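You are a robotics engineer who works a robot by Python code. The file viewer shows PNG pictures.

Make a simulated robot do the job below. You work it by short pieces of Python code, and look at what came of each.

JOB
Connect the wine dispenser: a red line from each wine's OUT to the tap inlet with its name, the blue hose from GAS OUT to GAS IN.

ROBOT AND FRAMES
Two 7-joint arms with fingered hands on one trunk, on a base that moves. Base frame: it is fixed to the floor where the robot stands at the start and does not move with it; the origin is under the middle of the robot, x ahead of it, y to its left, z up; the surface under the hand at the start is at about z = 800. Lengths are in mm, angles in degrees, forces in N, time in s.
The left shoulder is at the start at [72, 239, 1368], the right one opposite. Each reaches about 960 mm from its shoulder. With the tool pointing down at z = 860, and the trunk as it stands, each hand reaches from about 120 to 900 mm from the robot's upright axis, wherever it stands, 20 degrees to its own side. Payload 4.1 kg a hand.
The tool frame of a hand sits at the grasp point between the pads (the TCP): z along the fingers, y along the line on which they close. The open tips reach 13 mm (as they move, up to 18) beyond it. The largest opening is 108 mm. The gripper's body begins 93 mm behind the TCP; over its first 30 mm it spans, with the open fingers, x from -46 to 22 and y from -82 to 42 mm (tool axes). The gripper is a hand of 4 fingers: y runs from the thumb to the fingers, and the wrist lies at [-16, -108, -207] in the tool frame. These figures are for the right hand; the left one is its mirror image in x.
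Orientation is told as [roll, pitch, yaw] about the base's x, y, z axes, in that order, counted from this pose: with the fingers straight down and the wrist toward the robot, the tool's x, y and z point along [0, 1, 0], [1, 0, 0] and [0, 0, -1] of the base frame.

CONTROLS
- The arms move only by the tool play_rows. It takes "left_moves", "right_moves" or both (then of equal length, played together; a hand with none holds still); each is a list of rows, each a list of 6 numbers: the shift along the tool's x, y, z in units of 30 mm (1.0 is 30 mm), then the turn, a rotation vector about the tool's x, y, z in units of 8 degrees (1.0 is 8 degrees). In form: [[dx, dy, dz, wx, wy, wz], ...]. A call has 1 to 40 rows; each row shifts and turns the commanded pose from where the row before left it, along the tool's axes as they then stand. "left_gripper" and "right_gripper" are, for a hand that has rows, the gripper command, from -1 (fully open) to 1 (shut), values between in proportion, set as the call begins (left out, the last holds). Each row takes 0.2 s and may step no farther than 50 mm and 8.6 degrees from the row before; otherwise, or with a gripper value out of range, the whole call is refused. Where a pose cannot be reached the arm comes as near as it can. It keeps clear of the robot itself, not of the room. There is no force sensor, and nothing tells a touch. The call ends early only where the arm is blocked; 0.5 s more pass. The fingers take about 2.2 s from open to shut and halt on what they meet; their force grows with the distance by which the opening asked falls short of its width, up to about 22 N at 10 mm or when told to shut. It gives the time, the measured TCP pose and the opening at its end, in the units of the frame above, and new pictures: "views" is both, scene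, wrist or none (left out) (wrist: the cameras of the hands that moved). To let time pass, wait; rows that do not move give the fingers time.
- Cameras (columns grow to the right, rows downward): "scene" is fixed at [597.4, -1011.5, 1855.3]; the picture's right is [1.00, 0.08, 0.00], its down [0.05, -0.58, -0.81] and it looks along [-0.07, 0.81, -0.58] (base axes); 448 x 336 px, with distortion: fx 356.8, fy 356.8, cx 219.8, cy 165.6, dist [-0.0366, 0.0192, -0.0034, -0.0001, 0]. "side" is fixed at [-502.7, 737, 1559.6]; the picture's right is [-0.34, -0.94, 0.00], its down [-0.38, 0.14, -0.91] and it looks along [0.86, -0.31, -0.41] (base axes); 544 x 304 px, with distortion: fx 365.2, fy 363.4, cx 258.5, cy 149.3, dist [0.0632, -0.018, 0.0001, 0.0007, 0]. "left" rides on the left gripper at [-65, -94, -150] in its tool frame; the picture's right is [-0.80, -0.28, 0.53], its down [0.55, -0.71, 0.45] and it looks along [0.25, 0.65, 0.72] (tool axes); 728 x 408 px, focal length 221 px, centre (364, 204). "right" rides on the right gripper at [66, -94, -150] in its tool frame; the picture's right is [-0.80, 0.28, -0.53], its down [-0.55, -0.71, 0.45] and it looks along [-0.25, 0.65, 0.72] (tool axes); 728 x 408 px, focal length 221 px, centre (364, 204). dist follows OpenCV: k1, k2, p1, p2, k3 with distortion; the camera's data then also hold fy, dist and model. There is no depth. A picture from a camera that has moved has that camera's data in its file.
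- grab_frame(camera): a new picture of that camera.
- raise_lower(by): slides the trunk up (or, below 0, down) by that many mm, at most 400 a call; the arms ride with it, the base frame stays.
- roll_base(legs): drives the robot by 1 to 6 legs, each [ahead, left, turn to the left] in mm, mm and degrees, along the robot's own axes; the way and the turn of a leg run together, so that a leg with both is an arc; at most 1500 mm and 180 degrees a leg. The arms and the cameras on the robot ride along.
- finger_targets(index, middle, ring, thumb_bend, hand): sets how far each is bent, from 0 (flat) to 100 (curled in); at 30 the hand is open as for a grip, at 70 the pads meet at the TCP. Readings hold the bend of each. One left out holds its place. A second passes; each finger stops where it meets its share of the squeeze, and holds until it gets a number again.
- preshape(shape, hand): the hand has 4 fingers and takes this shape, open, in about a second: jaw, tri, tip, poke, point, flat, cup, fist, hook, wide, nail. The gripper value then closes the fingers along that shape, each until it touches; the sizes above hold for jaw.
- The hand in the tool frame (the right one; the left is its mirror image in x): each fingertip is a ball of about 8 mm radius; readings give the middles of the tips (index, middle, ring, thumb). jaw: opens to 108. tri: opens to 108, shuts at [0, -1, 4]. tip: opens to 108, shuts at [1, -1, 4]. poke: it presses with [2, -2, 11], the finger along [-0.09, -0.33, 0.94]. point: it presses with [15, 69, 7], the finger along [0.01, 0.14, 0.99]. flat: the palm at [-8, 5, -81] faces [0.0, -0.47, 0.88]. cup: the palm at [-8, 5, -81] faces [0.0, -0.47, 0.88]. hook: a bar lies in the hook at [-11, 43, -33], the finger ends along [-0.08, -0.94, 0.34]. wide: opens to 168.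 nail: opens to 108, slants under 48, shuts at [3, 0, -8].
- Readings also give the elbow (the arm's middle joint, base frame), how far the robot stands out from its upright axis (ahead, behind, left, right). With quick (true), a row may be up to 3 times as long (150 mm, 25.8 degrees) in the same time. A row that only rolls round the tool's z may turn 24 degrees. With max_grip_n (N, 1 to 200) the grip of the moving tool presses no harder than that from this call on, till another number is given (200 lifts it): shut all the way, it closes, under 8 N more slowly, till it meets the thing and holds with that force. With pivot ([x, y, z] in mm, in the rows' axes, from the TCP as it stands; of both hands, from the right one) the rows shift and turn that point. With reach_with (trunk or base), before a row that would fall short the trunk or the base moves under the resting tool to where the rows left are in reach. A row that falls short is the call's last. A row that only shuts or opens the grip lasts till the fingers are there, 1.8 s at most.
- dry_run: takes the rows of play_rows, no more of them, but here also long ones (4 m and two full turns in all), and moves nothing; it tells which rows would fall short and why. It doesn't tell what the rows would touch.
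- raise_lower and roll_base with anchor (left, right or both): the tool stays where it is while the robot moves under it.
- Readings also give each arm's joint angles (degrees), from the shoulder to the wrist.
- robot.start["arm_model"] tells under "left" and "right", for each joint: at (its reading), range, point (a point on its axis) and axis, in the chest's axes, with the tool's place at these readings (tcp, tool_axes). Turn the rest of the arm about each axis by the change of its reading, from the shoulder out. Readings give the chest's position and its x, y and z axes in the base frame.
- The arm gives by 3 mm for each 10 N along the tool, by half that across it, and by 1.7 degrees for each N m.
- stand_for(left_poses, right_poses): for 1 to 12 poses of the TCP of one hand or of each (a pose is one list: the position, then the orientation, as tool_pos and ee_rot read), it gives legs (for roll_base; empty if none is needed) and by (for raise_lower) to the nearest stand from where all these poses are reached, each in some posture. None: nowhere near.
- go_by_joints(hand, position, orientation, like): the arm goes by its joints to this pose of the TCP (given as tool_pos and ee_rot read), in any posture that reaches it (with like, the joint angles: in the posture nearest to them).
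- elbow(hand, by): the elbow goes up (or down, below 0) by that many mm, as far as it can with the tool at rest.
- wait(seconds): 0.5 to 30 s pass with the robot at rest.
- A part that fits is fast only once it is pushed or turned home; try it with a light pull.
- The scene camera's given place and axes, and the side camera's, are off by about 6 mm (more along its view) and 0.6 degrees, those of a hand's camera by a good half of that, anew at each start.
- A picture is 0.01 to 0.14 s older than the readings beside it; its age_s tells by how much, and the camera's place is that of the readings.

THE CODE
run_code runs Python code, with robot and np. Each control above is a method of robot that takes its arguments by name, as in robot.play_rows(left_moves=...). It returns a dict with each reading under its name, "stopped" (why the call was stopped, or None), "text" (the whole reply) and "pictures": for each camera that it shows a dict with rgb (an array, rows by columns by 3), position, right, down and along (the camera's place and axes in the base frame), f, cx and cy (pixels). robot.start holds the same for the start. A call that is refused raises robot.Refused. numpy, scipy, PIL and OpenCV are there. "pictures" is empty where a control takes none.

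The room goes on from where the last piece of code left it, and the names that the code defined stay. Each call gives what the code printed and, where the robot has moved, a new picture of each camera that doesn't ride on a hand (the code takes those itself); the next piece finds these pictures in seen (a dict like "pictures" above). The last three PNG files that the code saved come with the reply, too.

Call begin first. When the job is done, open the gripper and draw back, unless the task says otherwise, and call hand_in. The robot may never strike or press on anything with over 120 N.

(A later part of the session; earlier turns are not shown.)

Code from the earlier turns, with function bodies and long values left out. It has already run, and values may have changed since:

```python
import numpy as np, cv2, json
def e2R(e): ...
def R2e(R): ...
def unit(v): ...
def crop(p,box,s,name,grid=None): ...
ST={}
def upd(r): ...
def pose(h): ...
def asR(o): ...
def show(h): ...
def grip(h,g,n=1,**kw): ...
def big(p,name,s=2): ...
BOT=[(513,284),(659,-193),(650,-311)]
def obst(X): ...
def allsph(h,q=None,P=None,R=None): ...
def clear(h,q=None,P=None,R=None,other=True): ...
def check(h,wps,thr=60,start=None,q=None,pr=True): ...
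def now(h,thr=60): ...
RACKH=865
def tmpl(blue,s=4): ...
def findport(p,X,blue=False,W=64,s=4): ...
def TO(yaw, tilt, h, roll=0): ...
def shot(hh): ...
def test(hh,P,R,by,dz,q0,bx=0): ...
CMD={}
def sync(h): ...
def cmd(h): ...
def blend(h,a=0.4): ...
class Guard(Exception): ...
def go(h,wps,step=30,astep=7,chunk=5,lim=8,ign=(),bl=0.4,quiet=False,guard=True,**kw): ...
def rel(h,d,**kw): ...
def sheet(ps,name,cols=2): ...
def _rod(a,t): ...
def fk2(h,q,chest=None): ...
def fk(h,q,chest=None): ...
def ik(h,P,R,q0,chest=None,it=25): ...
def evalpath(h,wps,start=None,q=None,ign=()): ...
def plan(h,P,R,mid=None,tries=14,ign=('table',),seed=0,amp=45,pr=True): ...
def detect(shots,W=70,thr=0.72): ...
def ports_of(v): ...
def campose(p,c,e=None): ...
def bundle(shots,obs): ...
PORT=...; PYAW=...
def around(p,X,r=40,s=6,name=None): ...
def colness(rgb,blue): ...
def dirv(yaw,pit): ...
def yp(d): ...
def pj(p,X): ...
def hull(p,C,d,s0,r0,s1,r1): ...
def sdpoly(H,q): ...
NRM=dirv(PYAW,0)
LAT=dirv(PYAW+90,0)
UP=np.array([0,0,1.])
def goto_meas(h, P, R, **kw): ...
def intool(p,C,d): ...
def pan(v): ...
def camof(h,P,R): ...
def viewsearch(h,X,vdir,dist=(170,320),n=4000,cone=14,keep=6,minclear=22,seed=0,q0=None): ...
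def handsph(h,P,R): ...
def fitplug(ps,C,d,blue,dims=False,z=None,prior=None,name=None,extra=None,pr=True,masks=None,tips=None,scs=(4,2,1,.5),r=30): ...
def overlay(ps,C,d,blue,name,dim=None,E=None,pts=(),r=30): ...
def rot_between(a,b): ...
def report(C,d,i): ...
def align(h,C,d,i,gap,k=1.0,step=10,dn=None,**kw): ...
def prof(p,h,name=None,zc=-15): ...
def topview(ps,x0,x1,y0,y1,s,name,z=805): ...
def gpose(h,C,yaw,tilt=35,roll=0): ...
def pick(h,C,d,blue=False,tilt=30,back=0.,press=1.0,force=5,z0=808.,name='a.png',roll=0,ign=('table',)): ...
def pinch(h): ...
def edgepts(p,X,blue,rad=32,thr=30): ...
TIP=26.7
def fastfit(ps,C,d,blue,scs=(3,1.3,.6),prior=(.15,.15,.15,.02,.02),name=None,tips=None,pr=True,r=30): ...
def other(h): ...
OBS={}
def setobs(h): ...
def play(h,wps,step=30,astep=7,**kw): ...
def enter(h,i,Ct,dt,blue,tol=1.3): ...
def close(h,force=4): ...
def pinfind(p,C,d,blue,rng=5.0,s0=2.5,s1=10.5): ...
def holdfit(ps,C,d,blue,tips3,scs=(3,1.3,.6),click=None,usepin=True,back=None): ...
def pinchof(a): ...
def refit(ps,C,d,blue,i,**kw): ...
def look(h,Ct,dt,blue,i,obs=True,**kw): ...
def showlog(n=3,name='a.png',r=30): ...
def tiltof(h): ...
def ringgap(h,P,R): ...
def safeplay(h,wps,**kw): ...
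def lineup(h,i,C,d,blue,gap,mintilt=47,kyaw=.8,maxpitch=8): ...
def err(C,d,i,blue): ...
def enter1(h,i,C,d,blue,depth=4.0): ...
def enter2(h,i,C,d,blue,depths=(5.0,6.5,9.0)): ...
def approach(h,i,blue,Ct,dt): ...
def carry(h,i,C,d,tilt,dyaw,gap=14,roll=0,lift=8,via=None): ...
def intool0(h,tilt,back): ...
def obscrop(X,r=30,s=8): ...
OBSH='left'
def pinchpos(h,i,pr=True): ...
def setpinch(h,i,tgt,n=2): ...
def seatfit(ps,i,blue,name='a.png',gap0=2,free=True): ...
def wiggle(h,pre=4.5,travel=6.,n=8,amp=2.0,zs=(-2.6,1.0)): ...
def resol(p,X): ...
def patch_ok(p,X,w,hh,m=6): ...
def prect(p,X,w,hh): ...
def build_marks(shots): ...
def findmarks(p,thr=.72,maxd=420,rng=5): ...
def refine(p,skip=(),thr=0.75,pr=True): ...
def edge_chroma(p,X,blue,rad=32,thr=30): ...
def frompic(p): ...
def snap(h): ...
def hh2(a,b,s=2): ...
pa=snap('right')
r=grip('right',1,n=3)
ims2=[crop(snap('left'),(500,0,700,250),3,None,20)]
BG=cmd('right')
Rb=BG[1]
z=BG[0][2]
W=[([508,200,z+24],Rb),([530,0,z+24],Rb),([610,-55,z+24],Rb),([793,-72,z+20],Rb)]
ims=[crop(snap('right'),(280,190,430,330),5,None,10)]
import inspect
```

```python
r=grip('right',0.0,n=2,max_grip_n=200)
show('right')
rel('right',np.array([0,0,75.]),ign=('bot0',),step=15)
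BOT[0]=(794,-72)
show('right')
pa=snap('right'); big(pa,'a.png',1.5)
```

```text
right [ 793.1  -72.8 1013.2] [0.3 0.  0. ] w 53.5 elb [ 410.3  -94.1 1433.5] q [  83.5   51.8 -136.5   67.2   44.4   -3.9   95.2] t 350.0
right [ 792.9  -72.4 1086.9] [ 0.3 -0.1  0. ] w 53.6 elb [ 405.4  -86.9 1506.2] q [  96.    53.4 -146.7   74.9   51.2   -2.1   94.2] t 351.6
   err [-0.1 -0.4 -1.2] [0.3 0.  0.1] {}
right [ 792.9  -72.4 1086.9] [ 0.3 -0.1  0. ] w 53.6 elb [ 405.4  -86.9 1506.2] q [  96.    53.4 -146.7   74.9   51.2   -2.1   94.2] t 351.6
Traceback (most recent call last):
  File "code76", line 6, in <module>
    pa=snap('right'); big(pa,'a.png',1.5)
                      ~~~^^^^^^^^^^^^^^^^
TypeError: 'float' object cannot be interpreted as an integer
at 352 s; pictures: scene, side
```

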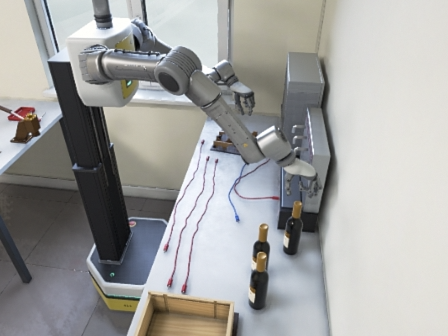

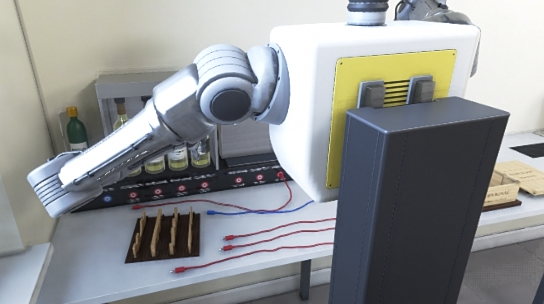

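```python
import time
go('right',plan('right',np.array([520,130,1130.]),e2R([0,0,0])))
go('left',plan('left',np.array([480,480,1130.]),e2R([0,0,0])))
print(ST.keys() if hasattr(ST,'keys') else type(ST))
r=robot.raise_lower(by=-110); upd(r); sync('left'); sync('right')
print(r['text'][:1500])
```

```text
plan right {'err': np.float64(0.0), 'marg': np.float64(5.0), 'clear': np.float64(39.0), 'ck': ('bot0', 14, 0), 'speed': np.float64(11.0), 'q': array([ 106.,   65., -140.,  139.,   17.,  -54.,  128.]), 'n': np.int64(12), 'endm': np.float64(5.0), 'elb': array([ 358., -130., 1567.])}
right [ 518.9  132.2 1131.3] [ 0.   0.1 -0.4] w 53.6 elb [ 335.5 -164.5 1520. ] q [  94.1   70.3 -124.8  140.8   22.1  -61.3  116.9] t 356.1
   err [-1.1  2.2  1.3] [ 0.   0.1 -0.4] {}
plan left {'err': np.float64(0.0), 'marg': np.float64(1.0), 'clear': np.float64(124.0), 'ck': ('wall', 27, 0), 'speed': np.float64(12.0), 'q': array([  31.,   35.,  -48.,  143.,   16., -112.,   69.]), 'n': np.int64(6), 'endm': np.float64(1.0), 'elb': array([ 286.,  766., 1149.])}
left [ 479.   478.3 1131.8] [ 0.2 -0.2 -0.6] w 25.9 elb [ 287.7  765.9 1147.5] q [  30.7   34.8  -48.4  143.5   15.4 -113.3   69. ] t 358.4
   err [-1.  -1.7  1.8] [ 0.2 -0.2 -0.6] {}
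dict_keys(['stopped', 't', 'left_tool_pos', 'left_ee_rot', 'left_grip_width', 'left_shape', 'left_bend', 'left_fingertips', 'left_joint angles', 'left_elbow', 'right_tool_pos', 'right_ee_rot', 'right_grip_width', 'right_shape', 'right_bend', 'right_fingertips', 'right_joint angles', 'right_elbow', 'trunk travel left (down, up)', 'robot x, y, heading', 'stands out', 'chest position', 'chest axes', 'arm_model', "left joints allow a turn about the tool's z of", "right joints allow a turn about the tool's z of"])
t: 360.3
left_tool_pos: [479.2, 477.2, 1022.2]
left_ee_rot: [0.0, -0.1, -0.3]
left_grip_width: 25.9
left_shape: tip
left_bend: [60.0, 93.0, 95.0, 61.0]
left_fingertips: [[-0.2, 20.8, 4.2], [9.2, -4.0, -50.8], [26.8, -7.6, -60.0], [1.1, -22.2, 3.6]]
left_joint angles: [30.8, 34.9, -48.7, 143.4, 15.4, -113.3, 69.4]
left_elbow: [289.0, 762.9, 1039.0]
right_tool_pos: [519.2, 130.3, 1020.6]
right_ee_rot: [0.1, 0.1, 0.1]
right_grip_width: 53.6
right_shape: tri
right_bend: [50.0, 50.0, 95.0, 51.0]
right_fingertips: [[9.2, 35.3, 4.7], [-10.6, 35.3, 3.7], [-27.1, -7.8, -59.0], [-3.8, -34.6, 3.1]]
right_joint angles: [94.2, 70.3, -125.2, 140.5, 21.6, -60.8, 116.7]
right_elbow: [335.5, -162.7, 1409.1]
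trunk travel left (down, up): [-810.0, 130.0]
robot x, y, heading: [-1.7, 344.2, -0.1]
stands out: [595.0, 289.0, 498.0, 591.0]
chest position: [0.5, 345.3, 1303.6]
chest axes: [[1.0, -0.0032, -0.0033], [0.0032, 1.0, 0.0004], [0.0033, -0.0004, 1.0]]
at 360 s; pictures: scene, side
```

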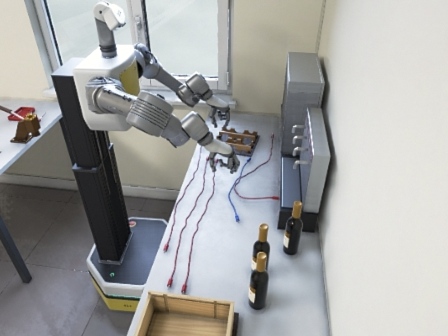

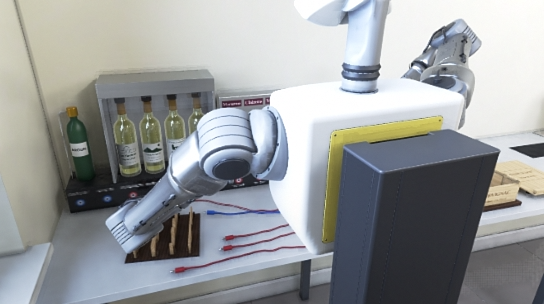

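```python
pl=refine(snap('left')); pr_=refine(snap('right'))
topview([pl],300,820,350,900,1.6,'a.png',805)
big(pl,'b.png',1)
topview([pr_],250,820,-300,450,1.2,'c.png',805)
```

```text
refine left ports [2, 3] marks 0 e [-0.2  0.6 -0.1  0.1  0.   0.1] med res 0.03 px
refine right ports [0, 2, 3] marks 0 e [-0.8 -0.   0.6  0.1 -0.   0. ] med res 0.04 px
at 360 s; pictures: a.png, b.png, c.png
```

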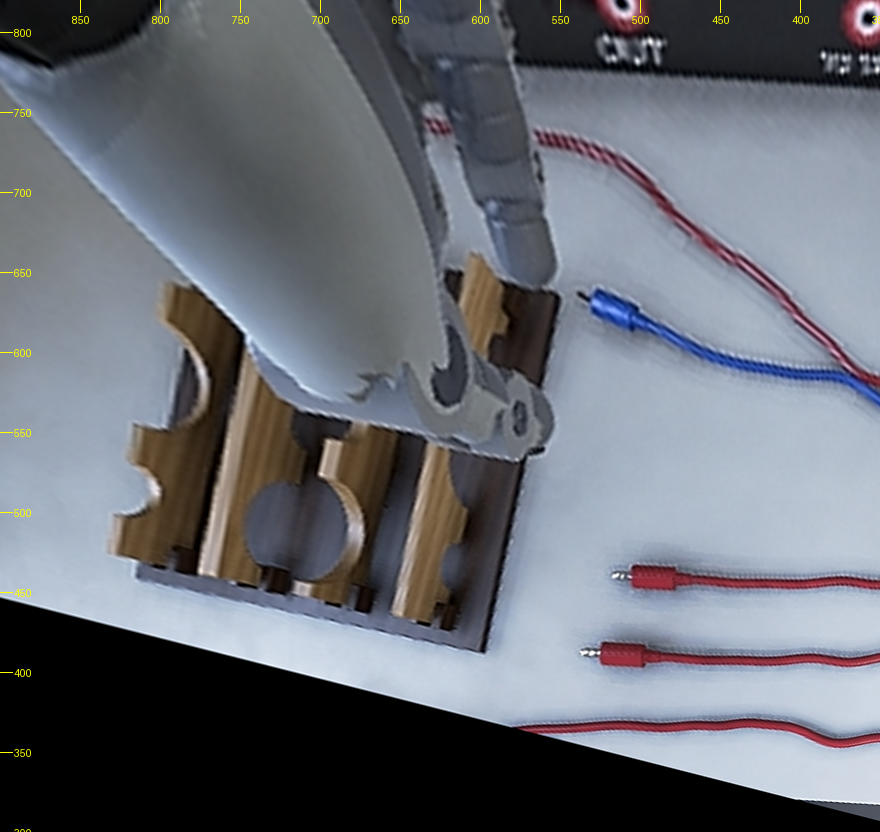

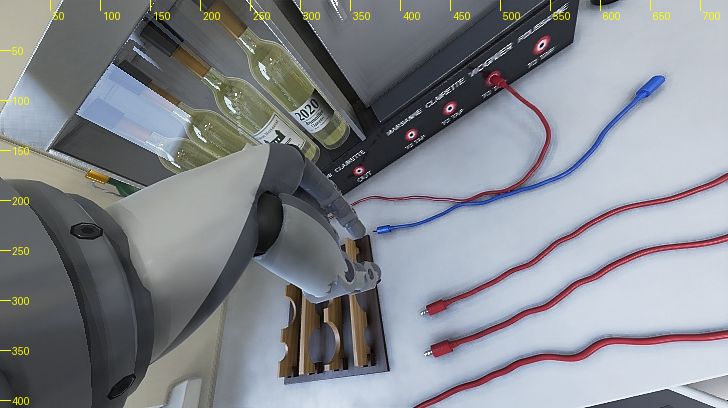

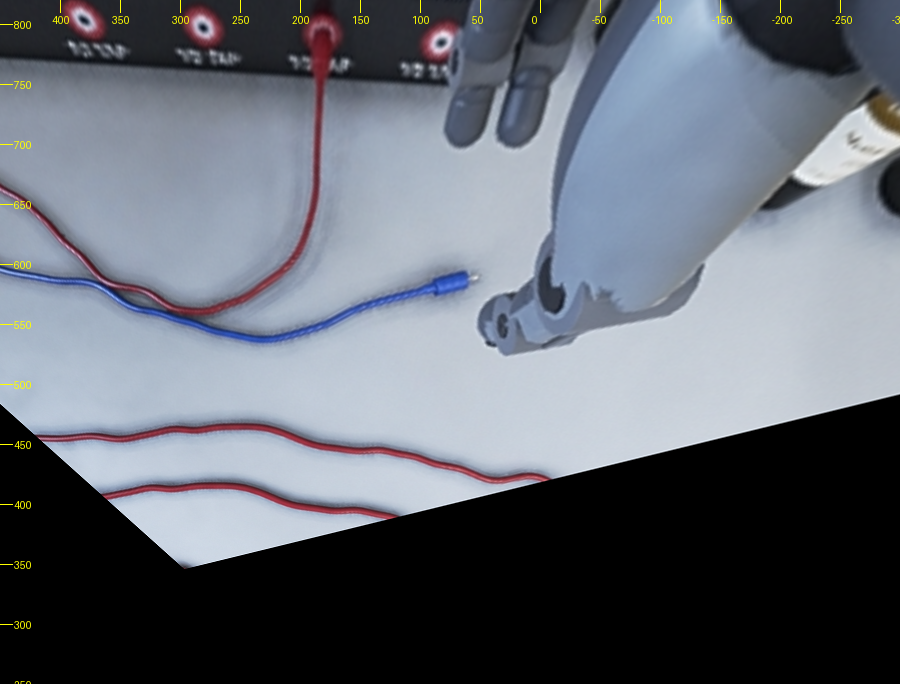

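```python
print(robot.start['arm_model']['left'].keys())
am=robot.start['arm_model']['left']
print([ (j['range']) for j in am['joints']] if 'joints' in am else am)
go('right',plan('right',np.array([520,30,1040.]),e2R([0,0,0])))
go('left',plan('left',np.array([540,380,1040.]),e2R([0,0,-10])))
print(ST['stands out'])
```

```text
dict_keys(['at', 'range', 'point', 'axis', 'slides', 'tcp', 'tool_axes'])
{'at': [4.26, 89.82, 30.29, 124.0, 87.66, -88.23, 34.95], 'range': [[-66.0, 170.0], [-23.0, 147.0], [-147.0, 147.0], [2.0, 144.0], [-164.0, 164.0], [-115.0, 115.0], [-172.0, 172.0]], 'point': [[65.4, 162.6, 0.9], [67.0, 236.2, 1.1], [69.5, 351.0, 1.1], [101.4, 618.4, 19.0], [187.4, 583.6, 78.7], [367.5, 508.0, 207.1], [400.8, 508.2, 163.3]], 'axis': [[0.001, -0.9547, -0.2977], [0.997, -0.0221, 0.0742], [-0.0222, -0.9998, 0.0], [0.567, -0.0126, -0.8236], [-0.6703, 0.5741, -0.4702], [-0.4553, -0.8185, -0.3504], [-0.6064, -0.0031, 0.7951]], 'slides': [False, False, False, False, False, False, False], 'tcp': [476.9, 492.6, 0.7], 'tool_axes': [[-0.0003, 1.0, 0.0036], [1.0, 0.0002, 0.0058], [0.0058, 0.0036, -1.0]]}
plan right {'err': np.float64(0.0), 'marg': np.float64(6.0), 'clear': np.float64(188.0), 'ck': ('other', 0, 0), 'speed': np.float64(9.0), 'q': array([  97.,   86., -131.,  138.,   22.,  -48.,  104.]), 'n': np.int64(6), 'endm': np.float64(6.0), 'elb': array([ 249., -223., 1429.])}
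right [ 519.1   29.5 1039.5] [0.1 0.1 0. ] w 53.6 elb [ 242.2 -222.  1426.1] q [  95.    87.2 -127.6  138.5   22.6  -48.2  102.4] t 363.3
   err [-0.9 -0.5 -0.5] [ 0.1  0.1 -0. ] {}
plan left {'err': np.float64(0.0), 'marg': np.float64(6.0), 'clear': np.float64(145.0), 'ck': ('rack', 27, 2), 'speed': np.float64(4.0), 'q': array([  43.,   26.,  -50.,  129.,   22., -107.,   64.]), 'n': np.int64(4), 'endm': np.float64(8.0), 'elb': array([ 356.,  691., 1066.])}
left [ 541.7  381.5 1041.6] [ -0.1  -0.1 -10. ] w 25.9 elb [ 354.8  692.8 1061.4] q [  42.6   25.5  -50.1  129.2   21.  -107.9   63.7] t 364.6
   err [1.7 1.5 1.6] [-0.1 -0.1 -0. ] {}
[597.0, 289.0, 422.0, 655.0]
at 365 s; pictures: scene, side
```

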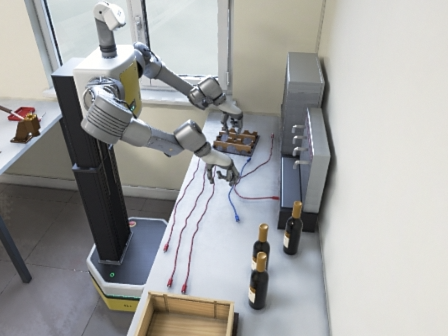

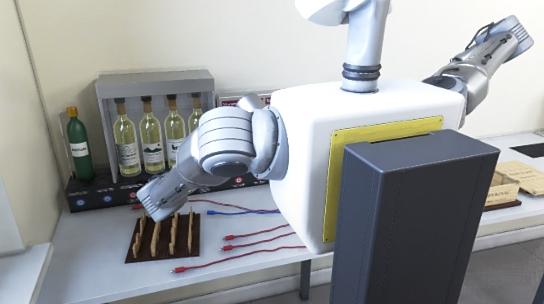

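```python
import contextlib
@contextlib.contextmanager
def simbase(x,y,z=None):
    old=ST['chest position']
    ST['chest position']=[x,y,old[2] if z is None else z]
    try: yield
    finally: ST['chest position']=old
print(ik('left',*pose('left'),np.array(ST['left_joint angles'])))
print(clear('left'))
for roll in (0,20,-20):
    P,R=gpose('left',PORT[8]+NRM*30,PYAW,47,roll)
    print(roll,P.round(0),np.round(R2e(R),0),'wrist',(P+R@np.array([16,-108,-207])).round(0),'cam',(P+R@np.array([-65,-94,-150])).round(0))
print(NRM,LAT)
```

```text
(array([  42.4,   26. ,  -49.5,  128.6,   21.5, -106.9,   63.2]), np.float64(0.06485166717700444))
{'bot0': (462.81832535306177, 10), 'bot1': (538.9097508096062, 10), 'bot2': (650.3833506257102, 0), 'plinth': (240.83579005423258, 14), 'cab': (188.08981392111198, 12), 'tower': (211.28895591633193, 10), 'gas': (454.1074344076012, 27), 'wall': (288.86647794569683, 27), 'sill': (307.7288138476174, 27), 'table': (195.8404290393771, 27), 'rack': (142.8633160423427, 27), 'crate': (712.7429152200106, 0), 'other': (178.30821747458876, 0)}
0 [827. 859. 843.] [ 47.  -0. -94.] wrist [693. 976. 996.] cam [679. 962. 898.]
20 [826. 858. 843.] [ 47.  20. -94.] wrist [ 689.  916. 1024.] cam [677. 937. 927.]
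-20 [827. 860. 843.] [ 47. -20. -94.] wrist [ 696. 1022.  950.] cam [680. 977. 863.]
[ 1.  -0.1  0. ] [0.1 1.  0. ]
at 365 s; pictures: none, as the robot has not moved
```

```python
RNG={h:np.array(robot.start['arm_model'][h]['range']) for h in ('left','right')}
def sols(h,P,R,n=12,seed=0,ign=('table','plinth','other')):
    rs=np.random.RandomState(seed); out=[]
    q00=np.array(ST[h+'_joint angles'])
    for k in range(n):
        q0=np.clip(q00+rs.randn(7)*(0 if k==0 else 35),RNG[h][:,0]+5,RNG[h][:,1]-5)
        q,e=ik(h,P,R,q0,it=40)
        if e>0.5: continue
        m=np.minimum(q-RNG[h][:,0],RNG[h][:,1]-q).min()
        c=clear(h,q=q,P=P,R=R); c={k_:v for k_,v in c.items() if k_ not in ign}
        kk=min(c,key=lambda a:c[a][0])
        out.append((round(c[kk][0]),kk,c[kk][1],round(m),q.round(0).astype(int).tolist()))
    return out
t0=time.time()
for bx,by in [(0,344),(80,420),(80,520)]:
  with simbase(bx,by):
    for i,roll in [(8,10),(8,25),(9,40),(9,55)]:
        P,R=gpose('left',PORT[i]-NRM*20,PYAW,48,roll)
        s=sols('left',P,R,n=8,ign=('table','plinth','other','cab','gas'))
        s=[a for a in s if a[3]>=4]
        s.sort(key=lambda a:-a[0])
        print((bx,by),i,roll,len(s),s[:1])
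print(time.time()-t0)
```

```text
(0, 344) 8 10 0 []
(0, 344) 8 25 8 [(46, 'rack', 7, 33, [49, 53, -60, 49, 116, -36, -139])]
(0, 344) 9 40 5 [(-1, 'wall', 0, 21, [51, 48, -58, 31, 108, -38, -151])]
(0, 344) 9 55 7 [(26, 'wall', 0, 49, [53, 54, -87, 51, 79, -18, -108])]
(80, 420) 8 10 7 [(26, 'wall', 37, 53, [22, 51, -23, 78, 91, -46, -119])]
(80, 420) 8 25 8 [(46, 'rack', 7, 56, [18, 37, -8, 85, 57, -59, -114])]
(80, 420) 9 40 7 [(-1, 'wall', 0, 57, [50, 69, -90, 80, 57, -11, -73])]
(80, 420) 9 55 8 [(26, 'wall', 0, 63, [19, 42, -21, 81, 31, -52, -109])]
(80, 520) 8 10 8 [(26, 'wall', 37, 54, [18, 31, -8, 88, 63, -59, -109])]
(80, 520) 8 25 8 [(29, 'wall', 27, 51, [18, 33, -18, 93, 46, -57, -99])]
(80, 520) 9 40 8 [(-1, 'wall', 0, 56, [19, 38, -20, 88, 39, -56, -104])]
(80, 520) 9 55 8 [(4, 'wall', 27, 56, [20, 39, -30, 88, 21, -57, -95])]
1.1664729118347168
at 365 s; pictures: none, as the robot has not moved
```

```python
with simbase(80,440):
  for tilt in (46,52):
    for roll in (35,45,50,55,60):
        P,R=gpose('left',PORT[9]-NRM*14,PYAW,tilt,roll)
        q,e=ik('left',P,R,np.array([19, 42, -21, 81, 31, -52, -109.]),it=40)
        c=clear('left',q=q,P=P,R=R)
        print(tilt,roll,{k:(round(v[0]),v[1]) for k,v in c.items() if v[0]<70})
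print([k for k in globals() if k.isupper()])
```

```text
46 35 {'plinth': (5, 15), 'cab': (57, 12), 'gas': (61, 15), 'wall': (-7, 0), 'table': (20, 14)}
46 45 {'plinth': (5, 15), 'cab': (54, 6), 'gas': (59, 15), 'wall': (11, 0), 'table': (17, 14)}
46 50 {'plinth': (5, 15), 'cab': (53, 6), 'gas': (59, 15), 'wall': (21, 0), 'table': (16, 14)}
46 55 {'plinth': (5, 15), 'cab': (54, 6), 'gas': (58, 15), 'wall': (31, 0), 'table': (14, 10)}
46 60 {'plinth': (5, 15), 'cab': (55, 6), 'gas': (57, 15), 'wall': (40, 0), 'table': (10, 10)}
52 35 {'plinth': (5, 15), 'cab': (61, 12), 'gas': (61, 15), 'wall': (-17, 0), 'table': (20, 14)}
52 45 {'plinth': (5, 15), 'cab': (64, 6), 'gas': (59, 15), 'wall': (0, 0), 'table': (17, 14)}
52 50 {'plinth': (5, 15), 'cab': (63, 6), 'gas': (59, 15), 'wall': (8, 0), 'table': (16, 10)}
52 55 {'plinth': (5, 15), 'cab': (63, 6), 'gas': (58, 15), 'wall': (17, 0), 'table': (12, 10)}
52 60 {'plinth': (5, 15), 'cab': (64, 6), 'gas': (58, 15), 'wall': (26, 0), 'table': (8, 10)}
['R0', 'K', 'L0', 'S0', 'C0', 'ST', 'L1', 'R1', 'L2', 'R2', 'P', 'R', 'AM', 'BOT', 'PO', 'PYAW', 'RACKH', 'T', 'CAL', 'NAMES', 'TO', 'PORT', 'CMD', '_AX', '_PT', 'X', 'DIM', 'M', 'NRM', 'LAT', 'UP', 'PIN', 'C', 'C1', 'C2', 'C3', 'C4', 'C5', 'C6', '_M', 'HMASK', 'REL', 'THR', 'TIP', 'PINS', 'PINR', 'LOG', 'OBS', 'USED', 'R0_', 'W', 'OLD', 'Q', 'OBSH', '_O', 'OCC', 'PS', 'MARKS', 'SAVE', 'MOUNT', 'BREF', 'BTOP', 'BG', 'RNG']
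at 365 s; pictures: none, as the robot has not moved
```

```python
r=robot.roll_base(legs=[[82,96,0]]); upd(r); sync('left'); sync('right')
print(r['stopped'],ST['robot x, y, heading'],ST['chest position'])
r=robot.preshape(shape='nail',hand='left'); upd(r)
grip('left',0.48,max_grip_n=200)
show('left')
C0=np.array([627,515,807.6])
P,R=gpose('left',C0+UP*60-dirv(72,0)*10,72,47)
W=plan('left',P,R)
go('left',W,ign=('table',))
pa=refine(snap('left'))
topview([pa],560,690,450,580,6,'a.png',807.6); big(pa,'b.png',1)
```

```text
None [79.5, 438.5, -0.2] [83.3, 441.8, 1303.3]
left [ 622.2  479.  1039.8] [ -0.1  -0.2 -10. ] w 27.8 elb [ 435.8  789.  1061.5] q [  42.4   25.6  -50.1  129.2   20.9 -107.6   63.6] t 369.9
plan left {'err': np.float64(0.0), 'marg': np.float64(8.0), 'clear': np.float64(36.0), 'ck': ('rack', 15, 9), 'speed': np.float64(9.0), 'q': array([  40.,   19.,  -82.,   99.,  -11., -107.,   49.]), 'n': np.int64(10), 'endm': np.float64(8.0), 'elb': array([ 413.,  742., 1026.])}
left [625.5 512.  863.2] [ 47.5   0.1 -17.9] w 27.9 elb [ 413.4  742.  1024.8] q [  40.2   18.6  -82.4   99.3  -11.8 -107.8   49.1] t 372.7
   err [-1.3 -0.8  0.4] [ 0.5 -0.1  0.1] {'rack': (37, 15)}
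refine left ports [3, 4] marks 7 e [-0.  -0.2 -0.  -0.2  0.  -0. ] med res 0.09 px
at 373 s; pictures: scene, side, a.png, b.png
```

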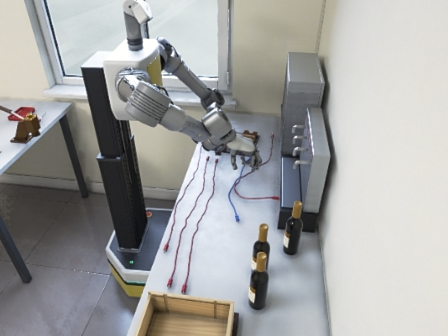

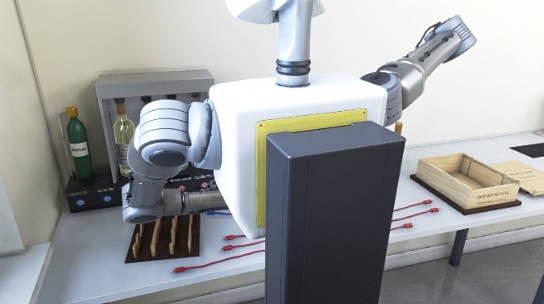

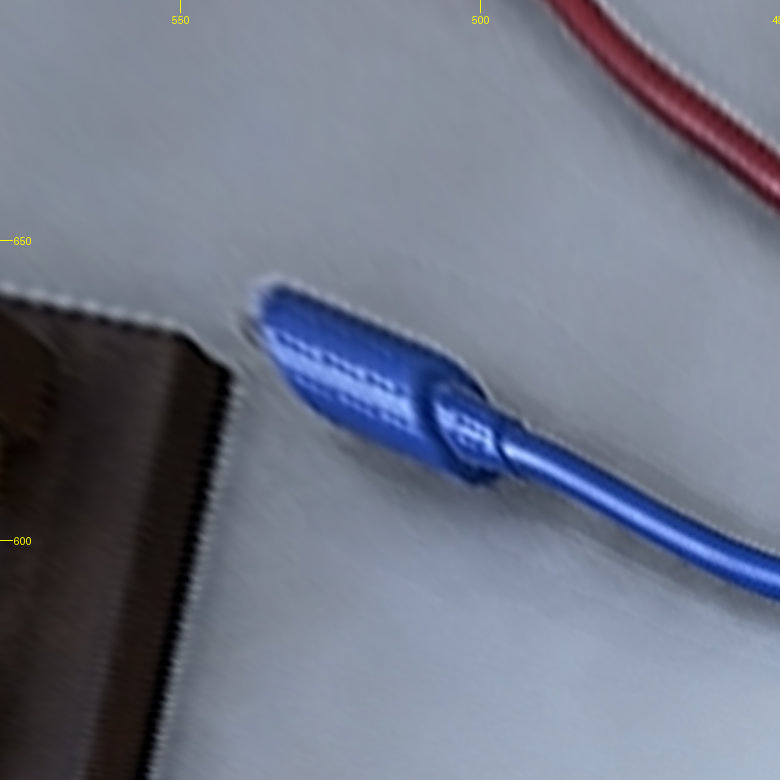

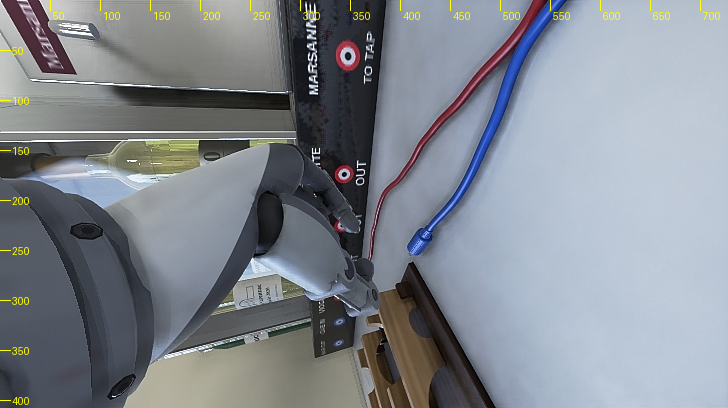

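```python
pb=refine(snap('right'))
C,d=fitplug([pa,pb],np.array([624,516,807.6]),dirv(68,0),True,z=807.6,name='a.png')
print(C,yp(d))
X=PORT[8]-NRM*10
res=viewsearch('right',X,unit(-LAT*0.76+UP*0.58-NRM*0.28),dist=(170,330),n=3000)
print(type(res))
```

```text
refine right ports [0, 2, 3] marks 4 e [-0.3 -0.3  0.4  0.   0.   0. ] med res 0.08 px
plug [624.3 514.6 807.8] yaw/pitch [66.4  0.1]  n [93, 15] med [0.24, 0.31]
[624.3 514.6 807.8] [66.4  0.1]
<class 'list'>
at 373 s; pictures: a.png
```

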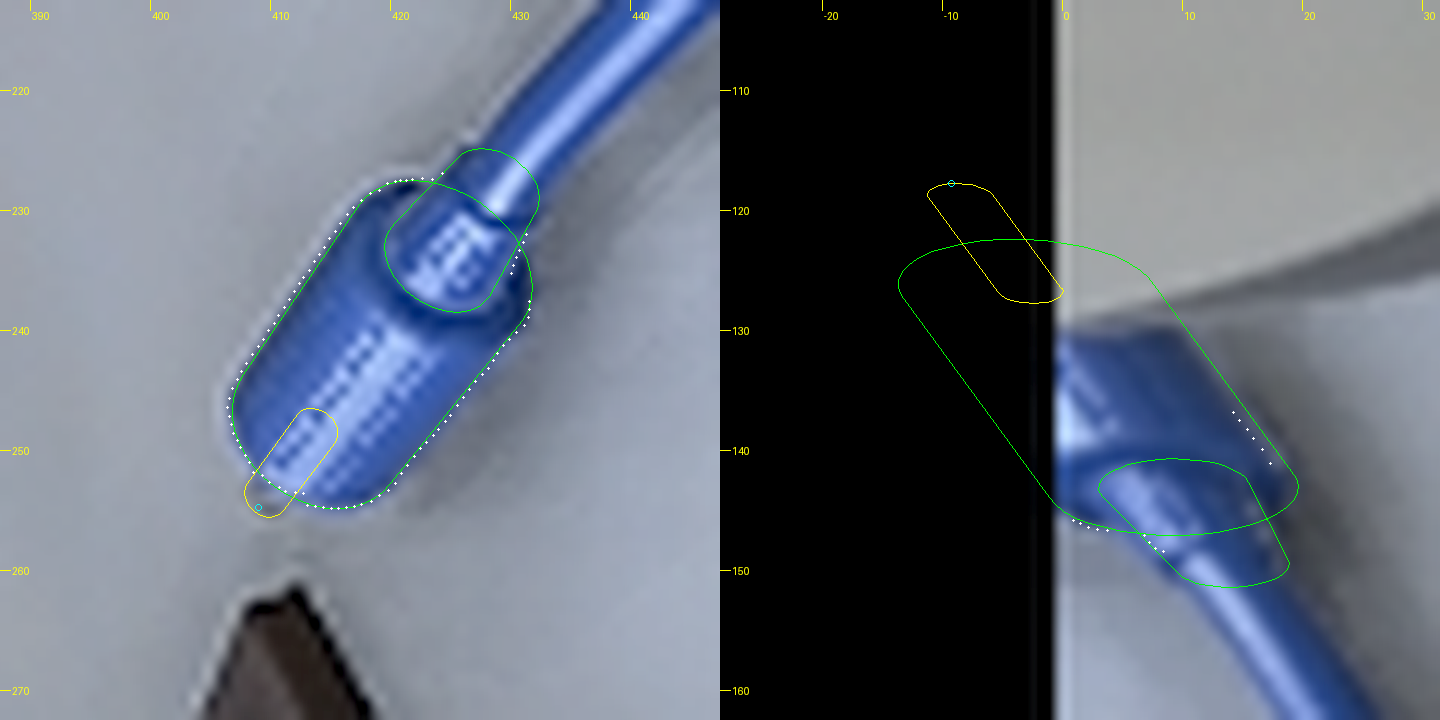

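```python
print(len(res)); 
for a in res[:4]: print(a)
print(OBSH, {k:(v if not isinstance(v,np.ndarray) or v.size<10 else v.shape) for k,v in OBS.items()} if isinstance(OBS,dict) else type(OBS))
import dis
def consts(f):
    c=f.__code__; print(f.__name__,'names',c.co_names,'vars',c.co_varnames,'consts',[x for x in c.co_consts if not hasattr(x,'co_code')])
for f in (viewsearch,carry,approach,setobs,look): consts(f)
```

```text
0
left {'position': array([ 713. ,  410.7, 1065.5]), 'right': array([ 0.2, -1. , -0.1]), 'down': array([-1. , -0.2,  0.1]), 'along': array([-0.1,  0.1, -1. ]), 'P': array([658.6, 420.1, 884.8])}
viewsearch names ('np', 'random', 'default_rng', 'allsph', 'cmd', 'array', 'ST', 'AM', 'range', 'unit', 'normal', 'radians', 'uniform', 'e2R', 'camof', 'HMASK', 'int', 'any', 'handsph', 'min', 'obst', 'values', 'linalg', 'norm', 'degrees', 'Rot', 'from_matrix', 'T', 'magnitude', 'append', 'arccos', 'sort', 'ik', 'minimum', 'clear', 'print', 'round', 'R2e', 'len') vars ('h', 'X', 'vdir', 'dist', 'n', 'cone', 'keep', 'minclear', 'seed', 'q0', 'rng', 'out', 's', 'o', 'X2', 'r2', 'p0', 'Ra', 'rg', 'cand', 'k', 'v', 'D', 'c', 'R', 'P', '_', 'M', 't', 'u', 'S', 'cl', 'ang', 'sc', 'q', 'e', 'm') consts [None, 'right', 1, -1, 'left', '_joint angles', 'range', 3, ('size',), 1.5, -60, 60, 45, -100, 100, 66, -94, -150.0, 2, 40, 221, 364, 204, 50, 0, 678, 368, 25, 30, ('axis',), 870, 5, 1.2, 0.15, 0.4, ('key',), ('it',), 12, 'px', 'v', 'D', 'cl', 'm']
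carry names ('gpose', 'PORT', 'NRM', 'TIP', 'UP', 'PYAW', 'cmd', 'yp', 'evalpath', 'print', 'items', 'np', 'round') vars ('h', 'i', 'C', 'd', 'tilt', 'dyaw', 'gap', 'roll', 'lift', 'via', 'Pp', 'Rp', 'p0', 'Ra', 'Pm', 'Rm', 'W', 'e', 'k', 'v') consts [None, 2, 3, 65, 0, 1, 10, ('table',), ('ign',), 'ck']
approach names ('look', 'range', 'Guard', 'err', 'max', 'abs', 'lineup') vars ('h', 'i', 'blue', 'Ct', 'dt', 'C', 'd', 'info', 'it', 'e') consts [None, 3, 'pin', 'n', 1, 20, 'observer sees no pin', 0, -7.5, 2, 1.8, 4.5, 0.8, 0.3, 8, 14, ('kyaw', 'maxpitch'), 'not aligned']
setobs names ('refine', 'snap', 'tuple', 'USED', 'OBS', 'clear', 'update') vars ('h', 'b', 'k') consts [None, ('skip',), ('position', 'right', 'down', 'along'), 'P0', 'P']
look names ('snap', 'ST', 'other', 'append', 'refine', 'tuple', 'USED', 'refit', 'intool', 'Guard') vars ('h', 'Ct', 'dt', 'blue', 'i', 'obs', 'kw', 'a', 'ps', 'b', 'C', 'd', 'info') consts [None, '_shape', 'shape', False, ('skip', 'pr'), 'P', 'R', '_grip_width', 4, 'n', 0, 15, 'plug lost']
at 373 s; pictures: none, as the robot has not moved
```

```python
import copy
@contextlib.contextmanager
def simhand(h,P,R,q0=None):
    keys=[h+'_tool_pos',h+'_ee_rot',h+'_joint angles',h+'_elbow']
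    old={k:ST[k] for k in keys}; oc=CMD[h]
    q,e=ik(h,P,R,np.array(ST[h+'_joint angles'] if q0 is None else q0,float),it=60)
    ST[keys[0]]=list(P); ST[keys[1]]=list(R2e(R)); ST[keys[2]]=list(q)
    CMD[h]=type(oc)((np.array(P),np.array(R)))
    try: yield q,e
    finally:
        ST.update(old); CMD[h]=oc
print(type(CMD['left']),len(CMD['left']))
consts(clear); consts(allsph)
Pp,Rp=gpose('left',PORT[8]-NRM*35,PYAW+5,47,22)
with simhand('left',Pp,Rp,[18, 37, -8, 85, 57, -59, -114]) as (q,e):
    print(q.round(),e,{k:(round(v[0]),v[1]) for k,v in clear('left').items() if v[0]<70})
    res=viewsearch('right',X,unit(-LAT*0.72+UP*0.64-NRM*0.24),dist=(170,340),n=6000)
```

```text
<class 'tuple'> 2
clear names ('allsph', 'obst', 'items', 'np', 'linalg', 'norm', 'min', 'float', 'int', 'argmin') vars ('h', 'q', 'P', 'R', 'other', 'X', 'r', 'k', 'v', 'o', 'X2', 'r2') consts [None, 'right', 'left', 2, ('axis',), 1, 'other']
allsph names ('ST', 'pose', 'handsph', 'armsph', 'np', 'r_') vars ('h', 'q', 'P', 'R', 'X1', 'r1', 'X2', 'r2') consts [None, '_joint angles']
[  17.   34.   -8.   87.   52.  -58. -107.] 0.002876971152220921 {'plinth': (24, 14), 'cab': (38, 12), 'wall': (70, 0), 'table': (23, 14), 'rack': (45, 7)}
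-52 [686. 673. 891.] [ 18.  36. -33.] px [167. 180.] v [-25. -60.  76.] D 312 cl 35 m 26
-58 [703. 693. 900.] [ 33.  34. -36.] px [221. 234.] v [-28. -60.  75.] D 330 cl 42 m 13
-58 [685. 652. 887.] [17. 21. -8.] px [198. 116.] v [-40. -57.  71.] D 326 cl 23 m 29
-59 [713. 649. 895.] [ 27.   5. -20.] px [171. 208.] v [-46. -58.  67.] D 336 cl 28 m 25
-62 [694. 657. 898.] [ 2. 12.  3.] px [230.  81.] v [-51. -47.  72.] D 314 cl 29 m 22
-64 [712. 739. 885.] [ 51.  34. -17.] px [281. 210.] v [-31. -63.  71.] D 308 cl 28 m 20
at 373 s; pictures: none, as the robot has not moved
```

```python
OBSP=(np.array([686,673,891.]),e2R([18,36,-33]))
yaw=yp(d)[0]
go('left',[gpose('left',C+UP*35,yaw,47)],ign=('table',))
P,R=gpose('left',C-d*4,yaw,47)
print({k:(round(v[0]),v[1]) for k,v in clear('left',P=P,R=R).items() if v[0]<70})
S,rr=handsph('left',P,R)
for k,(s,r_) in enumerate(zip(S,rr)): 
    if s[1]>520 and s[2]<900: print(k,s.round(),r_)
print(RACKH); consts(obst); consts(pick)
```

```text
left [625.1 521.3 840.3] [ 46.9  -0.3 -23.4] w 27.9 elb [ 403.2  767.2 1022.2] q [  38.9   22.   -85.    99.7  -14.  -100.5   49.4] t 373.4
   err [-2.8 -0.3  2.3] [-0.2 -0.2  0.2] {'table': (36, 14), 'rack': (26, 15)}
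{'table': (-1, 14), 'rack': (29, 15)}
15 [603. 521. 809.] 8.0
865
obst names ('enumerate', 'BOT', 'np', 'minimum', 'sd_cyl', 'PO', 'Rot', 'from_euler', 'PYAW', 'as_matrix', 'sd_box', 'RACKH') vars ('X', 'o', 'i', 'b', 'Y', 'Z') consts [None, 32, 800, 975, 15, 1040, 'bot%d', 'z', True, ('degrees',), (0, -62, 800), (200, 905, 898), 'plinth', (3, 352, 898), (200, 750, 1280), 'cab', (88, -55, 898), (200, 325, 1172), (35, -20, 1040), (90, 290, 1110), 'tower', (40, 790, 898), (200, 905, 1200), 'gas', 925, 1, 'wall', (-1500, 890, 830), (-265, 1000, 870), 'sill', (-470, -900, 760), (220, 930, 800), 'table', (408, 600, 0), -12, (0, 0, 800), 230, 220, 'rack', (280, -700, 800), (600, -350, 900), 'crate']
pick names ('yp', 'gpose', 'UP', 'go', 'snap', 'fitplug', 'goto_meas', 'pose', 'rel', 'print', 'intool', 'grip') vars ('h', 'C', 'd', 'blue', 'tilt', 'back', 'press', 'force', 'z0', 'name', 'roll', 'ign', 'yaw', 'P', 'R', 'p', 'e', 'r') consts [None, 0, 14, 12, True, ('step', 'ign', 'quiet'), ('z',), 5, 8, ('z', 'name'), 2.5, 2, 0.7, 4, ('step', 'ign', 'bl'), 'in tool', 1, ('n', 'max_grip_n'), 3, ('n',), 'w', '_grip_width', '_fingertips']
at 373 s; pictures: scene, side
```

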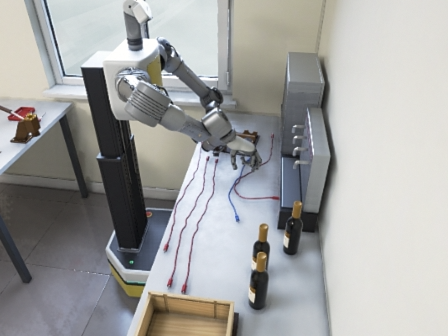

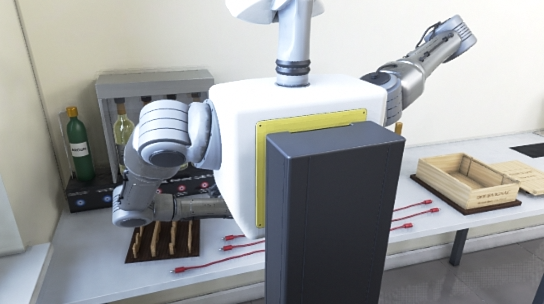

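```python
C,d=pick('left',C,d,blue=True,tilt=47,press=1.5,back=4,force=0,z0=807.6)
print(C,yp(d))
def route(h,pts,tilt=47,pr=True):
    W=[gpose(h,np.array(c,float),y,tilt,ro) for c,y,ro in pts]
    e=evalpath(h,W,ign=('table',))
    if pr: print({k:(v if k=='ck' else np.round(v)) for k,v in e.items()})
    return W
y0=yp(d)[0]
Cp=PORT[8]-NRM*(TIP+14+2.5)+UP*3
W=route('left',[(C-d*4+UP*25,y0,0),((665,570,885),y0-5,0),((700,700,892),35,8),((735,840,875),8,18),(Cp,PYAW+4,22)])
```

```text
plug [630.  519.4 807.7] yaw/pitch [70.4  0.1]  n [95] med [0.43]
plug [626.4 516.1 807.7] yaw/pitch [66.2  0.1]  n [67] med [0.18]
left [629.4 521.6 805.4] [ 46.9   0.2 -19.7] w 27.9 elb [ 397.7  749.4 1013.6] q [ 37.9  19.  -85.4  92.  -13.6 -99.   52.9] t 375.7
   err [0.  1.  0.4] [-0.   0.1 -0.1] {'table': (1, 14), 'rack': (26, 15)}
plug [622.6 513.8 807.6] yaw/pitch [65.  -0.1]  n [74] med [0.12]
in tool (array([-3.6, -4.2, -7.7]), array([0.7, 0.1, 0.7]))
[622.6 513.8 807.6] [65.  -0.1]
{'err': np.float64(0.0), 'marg': np.float64(20.0), 'clear': np.float64(-26.0), 'ck': ('wall', 27, 14), 'speed': np.float64(9.0), 'q': array([ 47.,  67., -91.,  77., -11.,   6.,   9.]), 'n': np.int64(17), 'endm': np.float64(56.0), 'elb': array([ 362.,  989., 1217.])}
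at 376 s; pictures: scene, side, a.png
```

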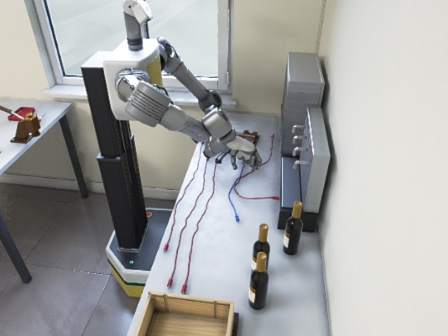

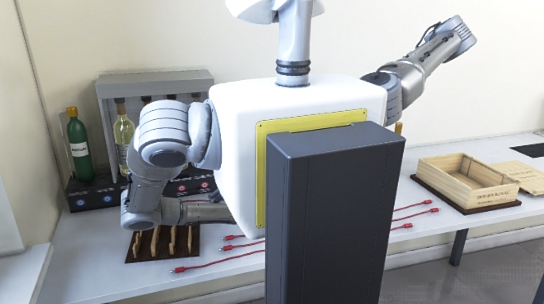

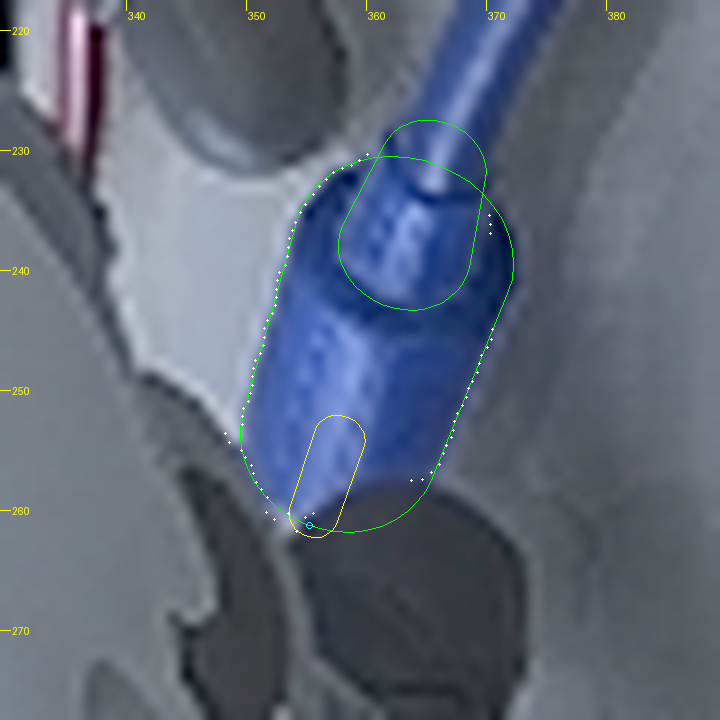

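```python
C=np.array([623.2,514.0,807.6]); d=dirv(65.5,0)
P,R=gpose('left',C-d*3.5,65.5,47)
print(P,pose('left')[0],cmd('left')[0])
zc=cmd('left')[0][2]
rel('left',UP*4,ign=('table',),quiet=True)
goto_meas('left',np.array([P[0],P[1],zc+4]),R,ign=('table',))
rel('left',-UP*4,ign=('table',),step=4,bl=0.7)
pa=snap('left'); C2,d2=fitplug([pa],C,d,True,z=807.6,name='a.png'); print(intool(pa,C2,d2))
```

```text
[625.4 517.7 802.8] [629.4 521.6 805.4] [629.4 520.6 805. ]
left [626.7 518.9 809.2] [ 47.1   0.2 -24.3] w 27.9 elb [ 399.2  759.8 1019.3] q [ 38.   20.9 -86.8  95.1 -14.7 -96.9  51.1] t 377.0
   err [1.  0.7 0.2] [0.1 0.1 0. ] {'table': (5, 14), 'rack': (28, 15)}
left [626.2 518.  805.7] [ 47.1   0.2 -24.2] w 27.9 elb [ 397.1  758.7 1018.1] q [ 37.8  20.7 -86.9  94.3 -14.8 -96.5  51.3] t 377.4
   err [ 0.1 -0.5  0.6] [0.1 0.1 0.1] {'table': (1, 14), 'rack': (29, 15)}
plug [626.5 514.7 807.7] yaw/pitch [66.9 -0. ]  n [72] med [0.21]
(array([-1.1,  0.3, -3.6]), array([ 0.7, -0. ,  0.7]))
at 377 s; pictures: scene, side, a.png
```

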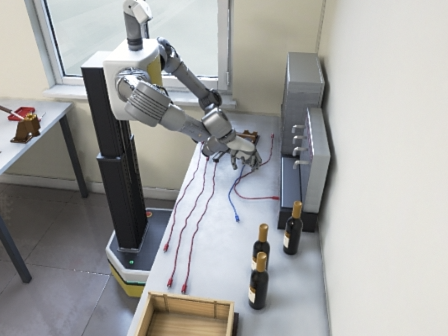

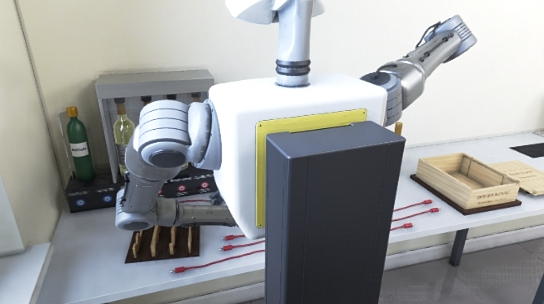

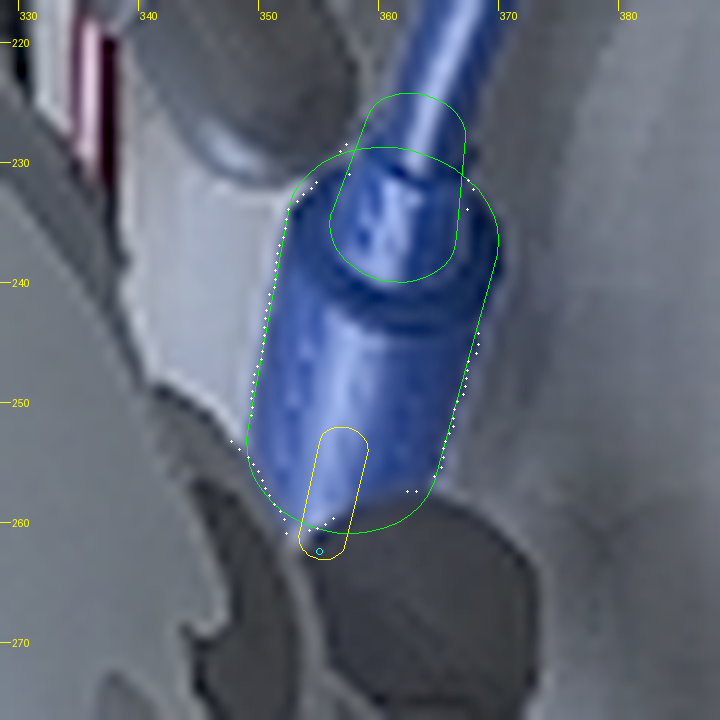

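```python
close('left',4)
p0,Ra=cmd('left')
play('left',[(p0+UP*8,Ra),(p0+UP*16,Ra),(p0+UP*30,Ra)],step=30)
show('left')
pa=snap('left'); Ct,dt=intool0('left',47,3)
P,R=pose('left'); around(pa,P+R@Ct,30,10,'a.png'); print(ST['left_fingertips'],Ct,dt)
```

```text
closed 10.7 t 378.9
left [626.6 520.2 836.3] [ 46.9   0.2 -24.4] w 10.2 elb [ 403.8  767.2 1025.5] q [ 39.1  22.  -85.8  99.3 -13.6 -99.7  49.4] t 379.9
[[-2.7, 13.2, -7.3], [8.9, -3.1, -58.3], [26.3, -6.3, -66.9], [-1.1, -14.3, -9.0]] [-1.1 -0.5 -5.6] [0.7 0.  0.7]
at 380 s; pictures: scene, side, a.png
```

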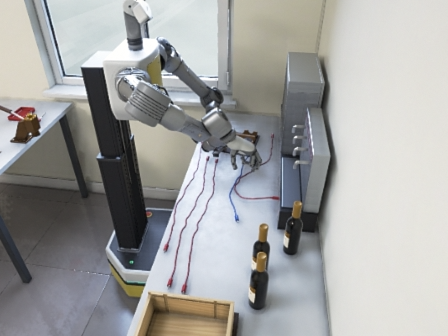

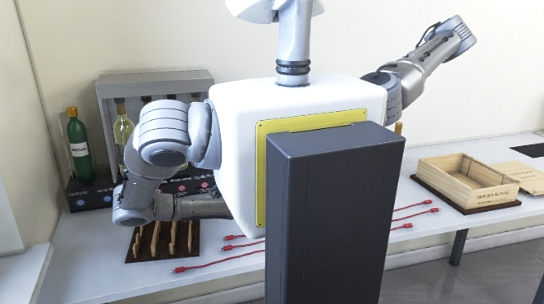

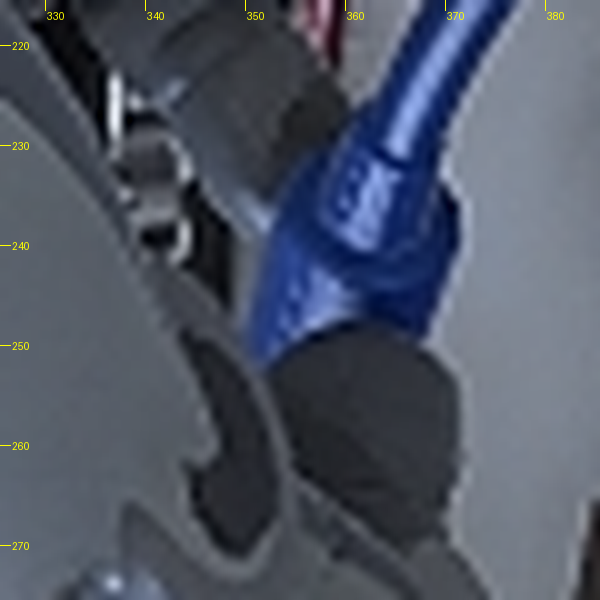

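```python
W=route('left',[((665,570,885),60,0),((700,700,892),35,8)])
go('left',W,ign=('table',),chunk=20)
W=route('left',[((735,840,875),8,18),(Cp,PYAW+4,22)])
print(ST['left_grip_width'])
```

```text
{'err': np.float64(0.0), 'marg': np.float64(24.0), 'clear': np.float64(-1.0), 'ck': ('rack', 15, 1), 'speed': np.float64(9.0), 'q': array([ 45.,  60., -86., 110.,  -6., -52.,  32.]), 'n': np.int64(8), 'endm': np.float64(34.0), 'elb': array([ 380.,  962., 1180.])}
left [626.6 520.2 836.3] [ 46.9   0.2 -24.4] w 10.2 elb [ 403.8  767.2 1025.5] q [ 39.1  22.  -85.8  99.3 -13.6 -99.7  49.4] t 379.9
Traceback (most recent call last):
  File "code91", line 2, in <module>
    go('left',W,ign=('table',),chunk=20)
    ~~^^^^^^^^^^^^^^^^^^^^^^^^^^^^^^^^^^
Guard: row 0 of 8: {'rack': (-1, 15)} ikerr 0 q [ 41.  30. -84. 105. -11. -94.  46.]
at 380 s; pictures: none, as the robot has not moved
```

```python
W=route('left',[((630,520,888),64,0),((665,580,895),55,2)])
go('left',W,ign=('table',),chunk=20)
W=route('left',[((700,700,895),30,10)])
W=route('left',[((700,700,895),30,10),((735,840,875),8,18),(Cp,PYAW+4,22)])
print(ST['left_grip_width'])
```

```text
{'err': np.float64(0.0), 'marg': np.float64(18.0), 'clear': np.float64(19.0), 'ck': ('rack', 15, 2), 'speed': np.float64(5.0), 'q': array([ 43.,  38., -83., 111.,  -8., -87.,  41.]), 'n': np.int64(5), 'endm': np.float64(28.0), 'elb': array([ 417.,  853., 1087.])}
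left [670.8 586.5 889. ] [ 46.9   2.1 -35.1] w 10.2 elb [ 419.3  854.7 1085.9] q [ 43.2  37.5 -82.9 111.   -8.5 -88.   40.8] t 381.8
   err [ 1.   0.3 -1.2] [-0.   0.1 -0.1] {'rack': (25, 15)}
{'err': np.float64(0.0), 'marg': np.float64(31.0), 'clear': np.float64(8.0), 'ck': ('wall', 27, 4), 'speed': np.float64(9.0), 'q': array([ 46.,  61., -87., 111.,  -5., -48.,  27.]), 'n': np.int64(5), 'endm': np.float64(33.0), 'elb': array([ 379.,  967., 1189.])}
{'err': np.float64(0.0), 'marg': np.float64(31.0), 'clear': np.float64(-26.0), 'ck': ('wall', 27, 9), 'speed': np.float64(9.0), 'q': array([ 48.,  67., -92.,  78.,  -8.,   6.,   6.]), 'n': np.int64(12), 'endm': np.float64(55.0), 'elb': array([ 362.,  989., 1218.])}
10.2
at 382 s; pictures: scene, side
```

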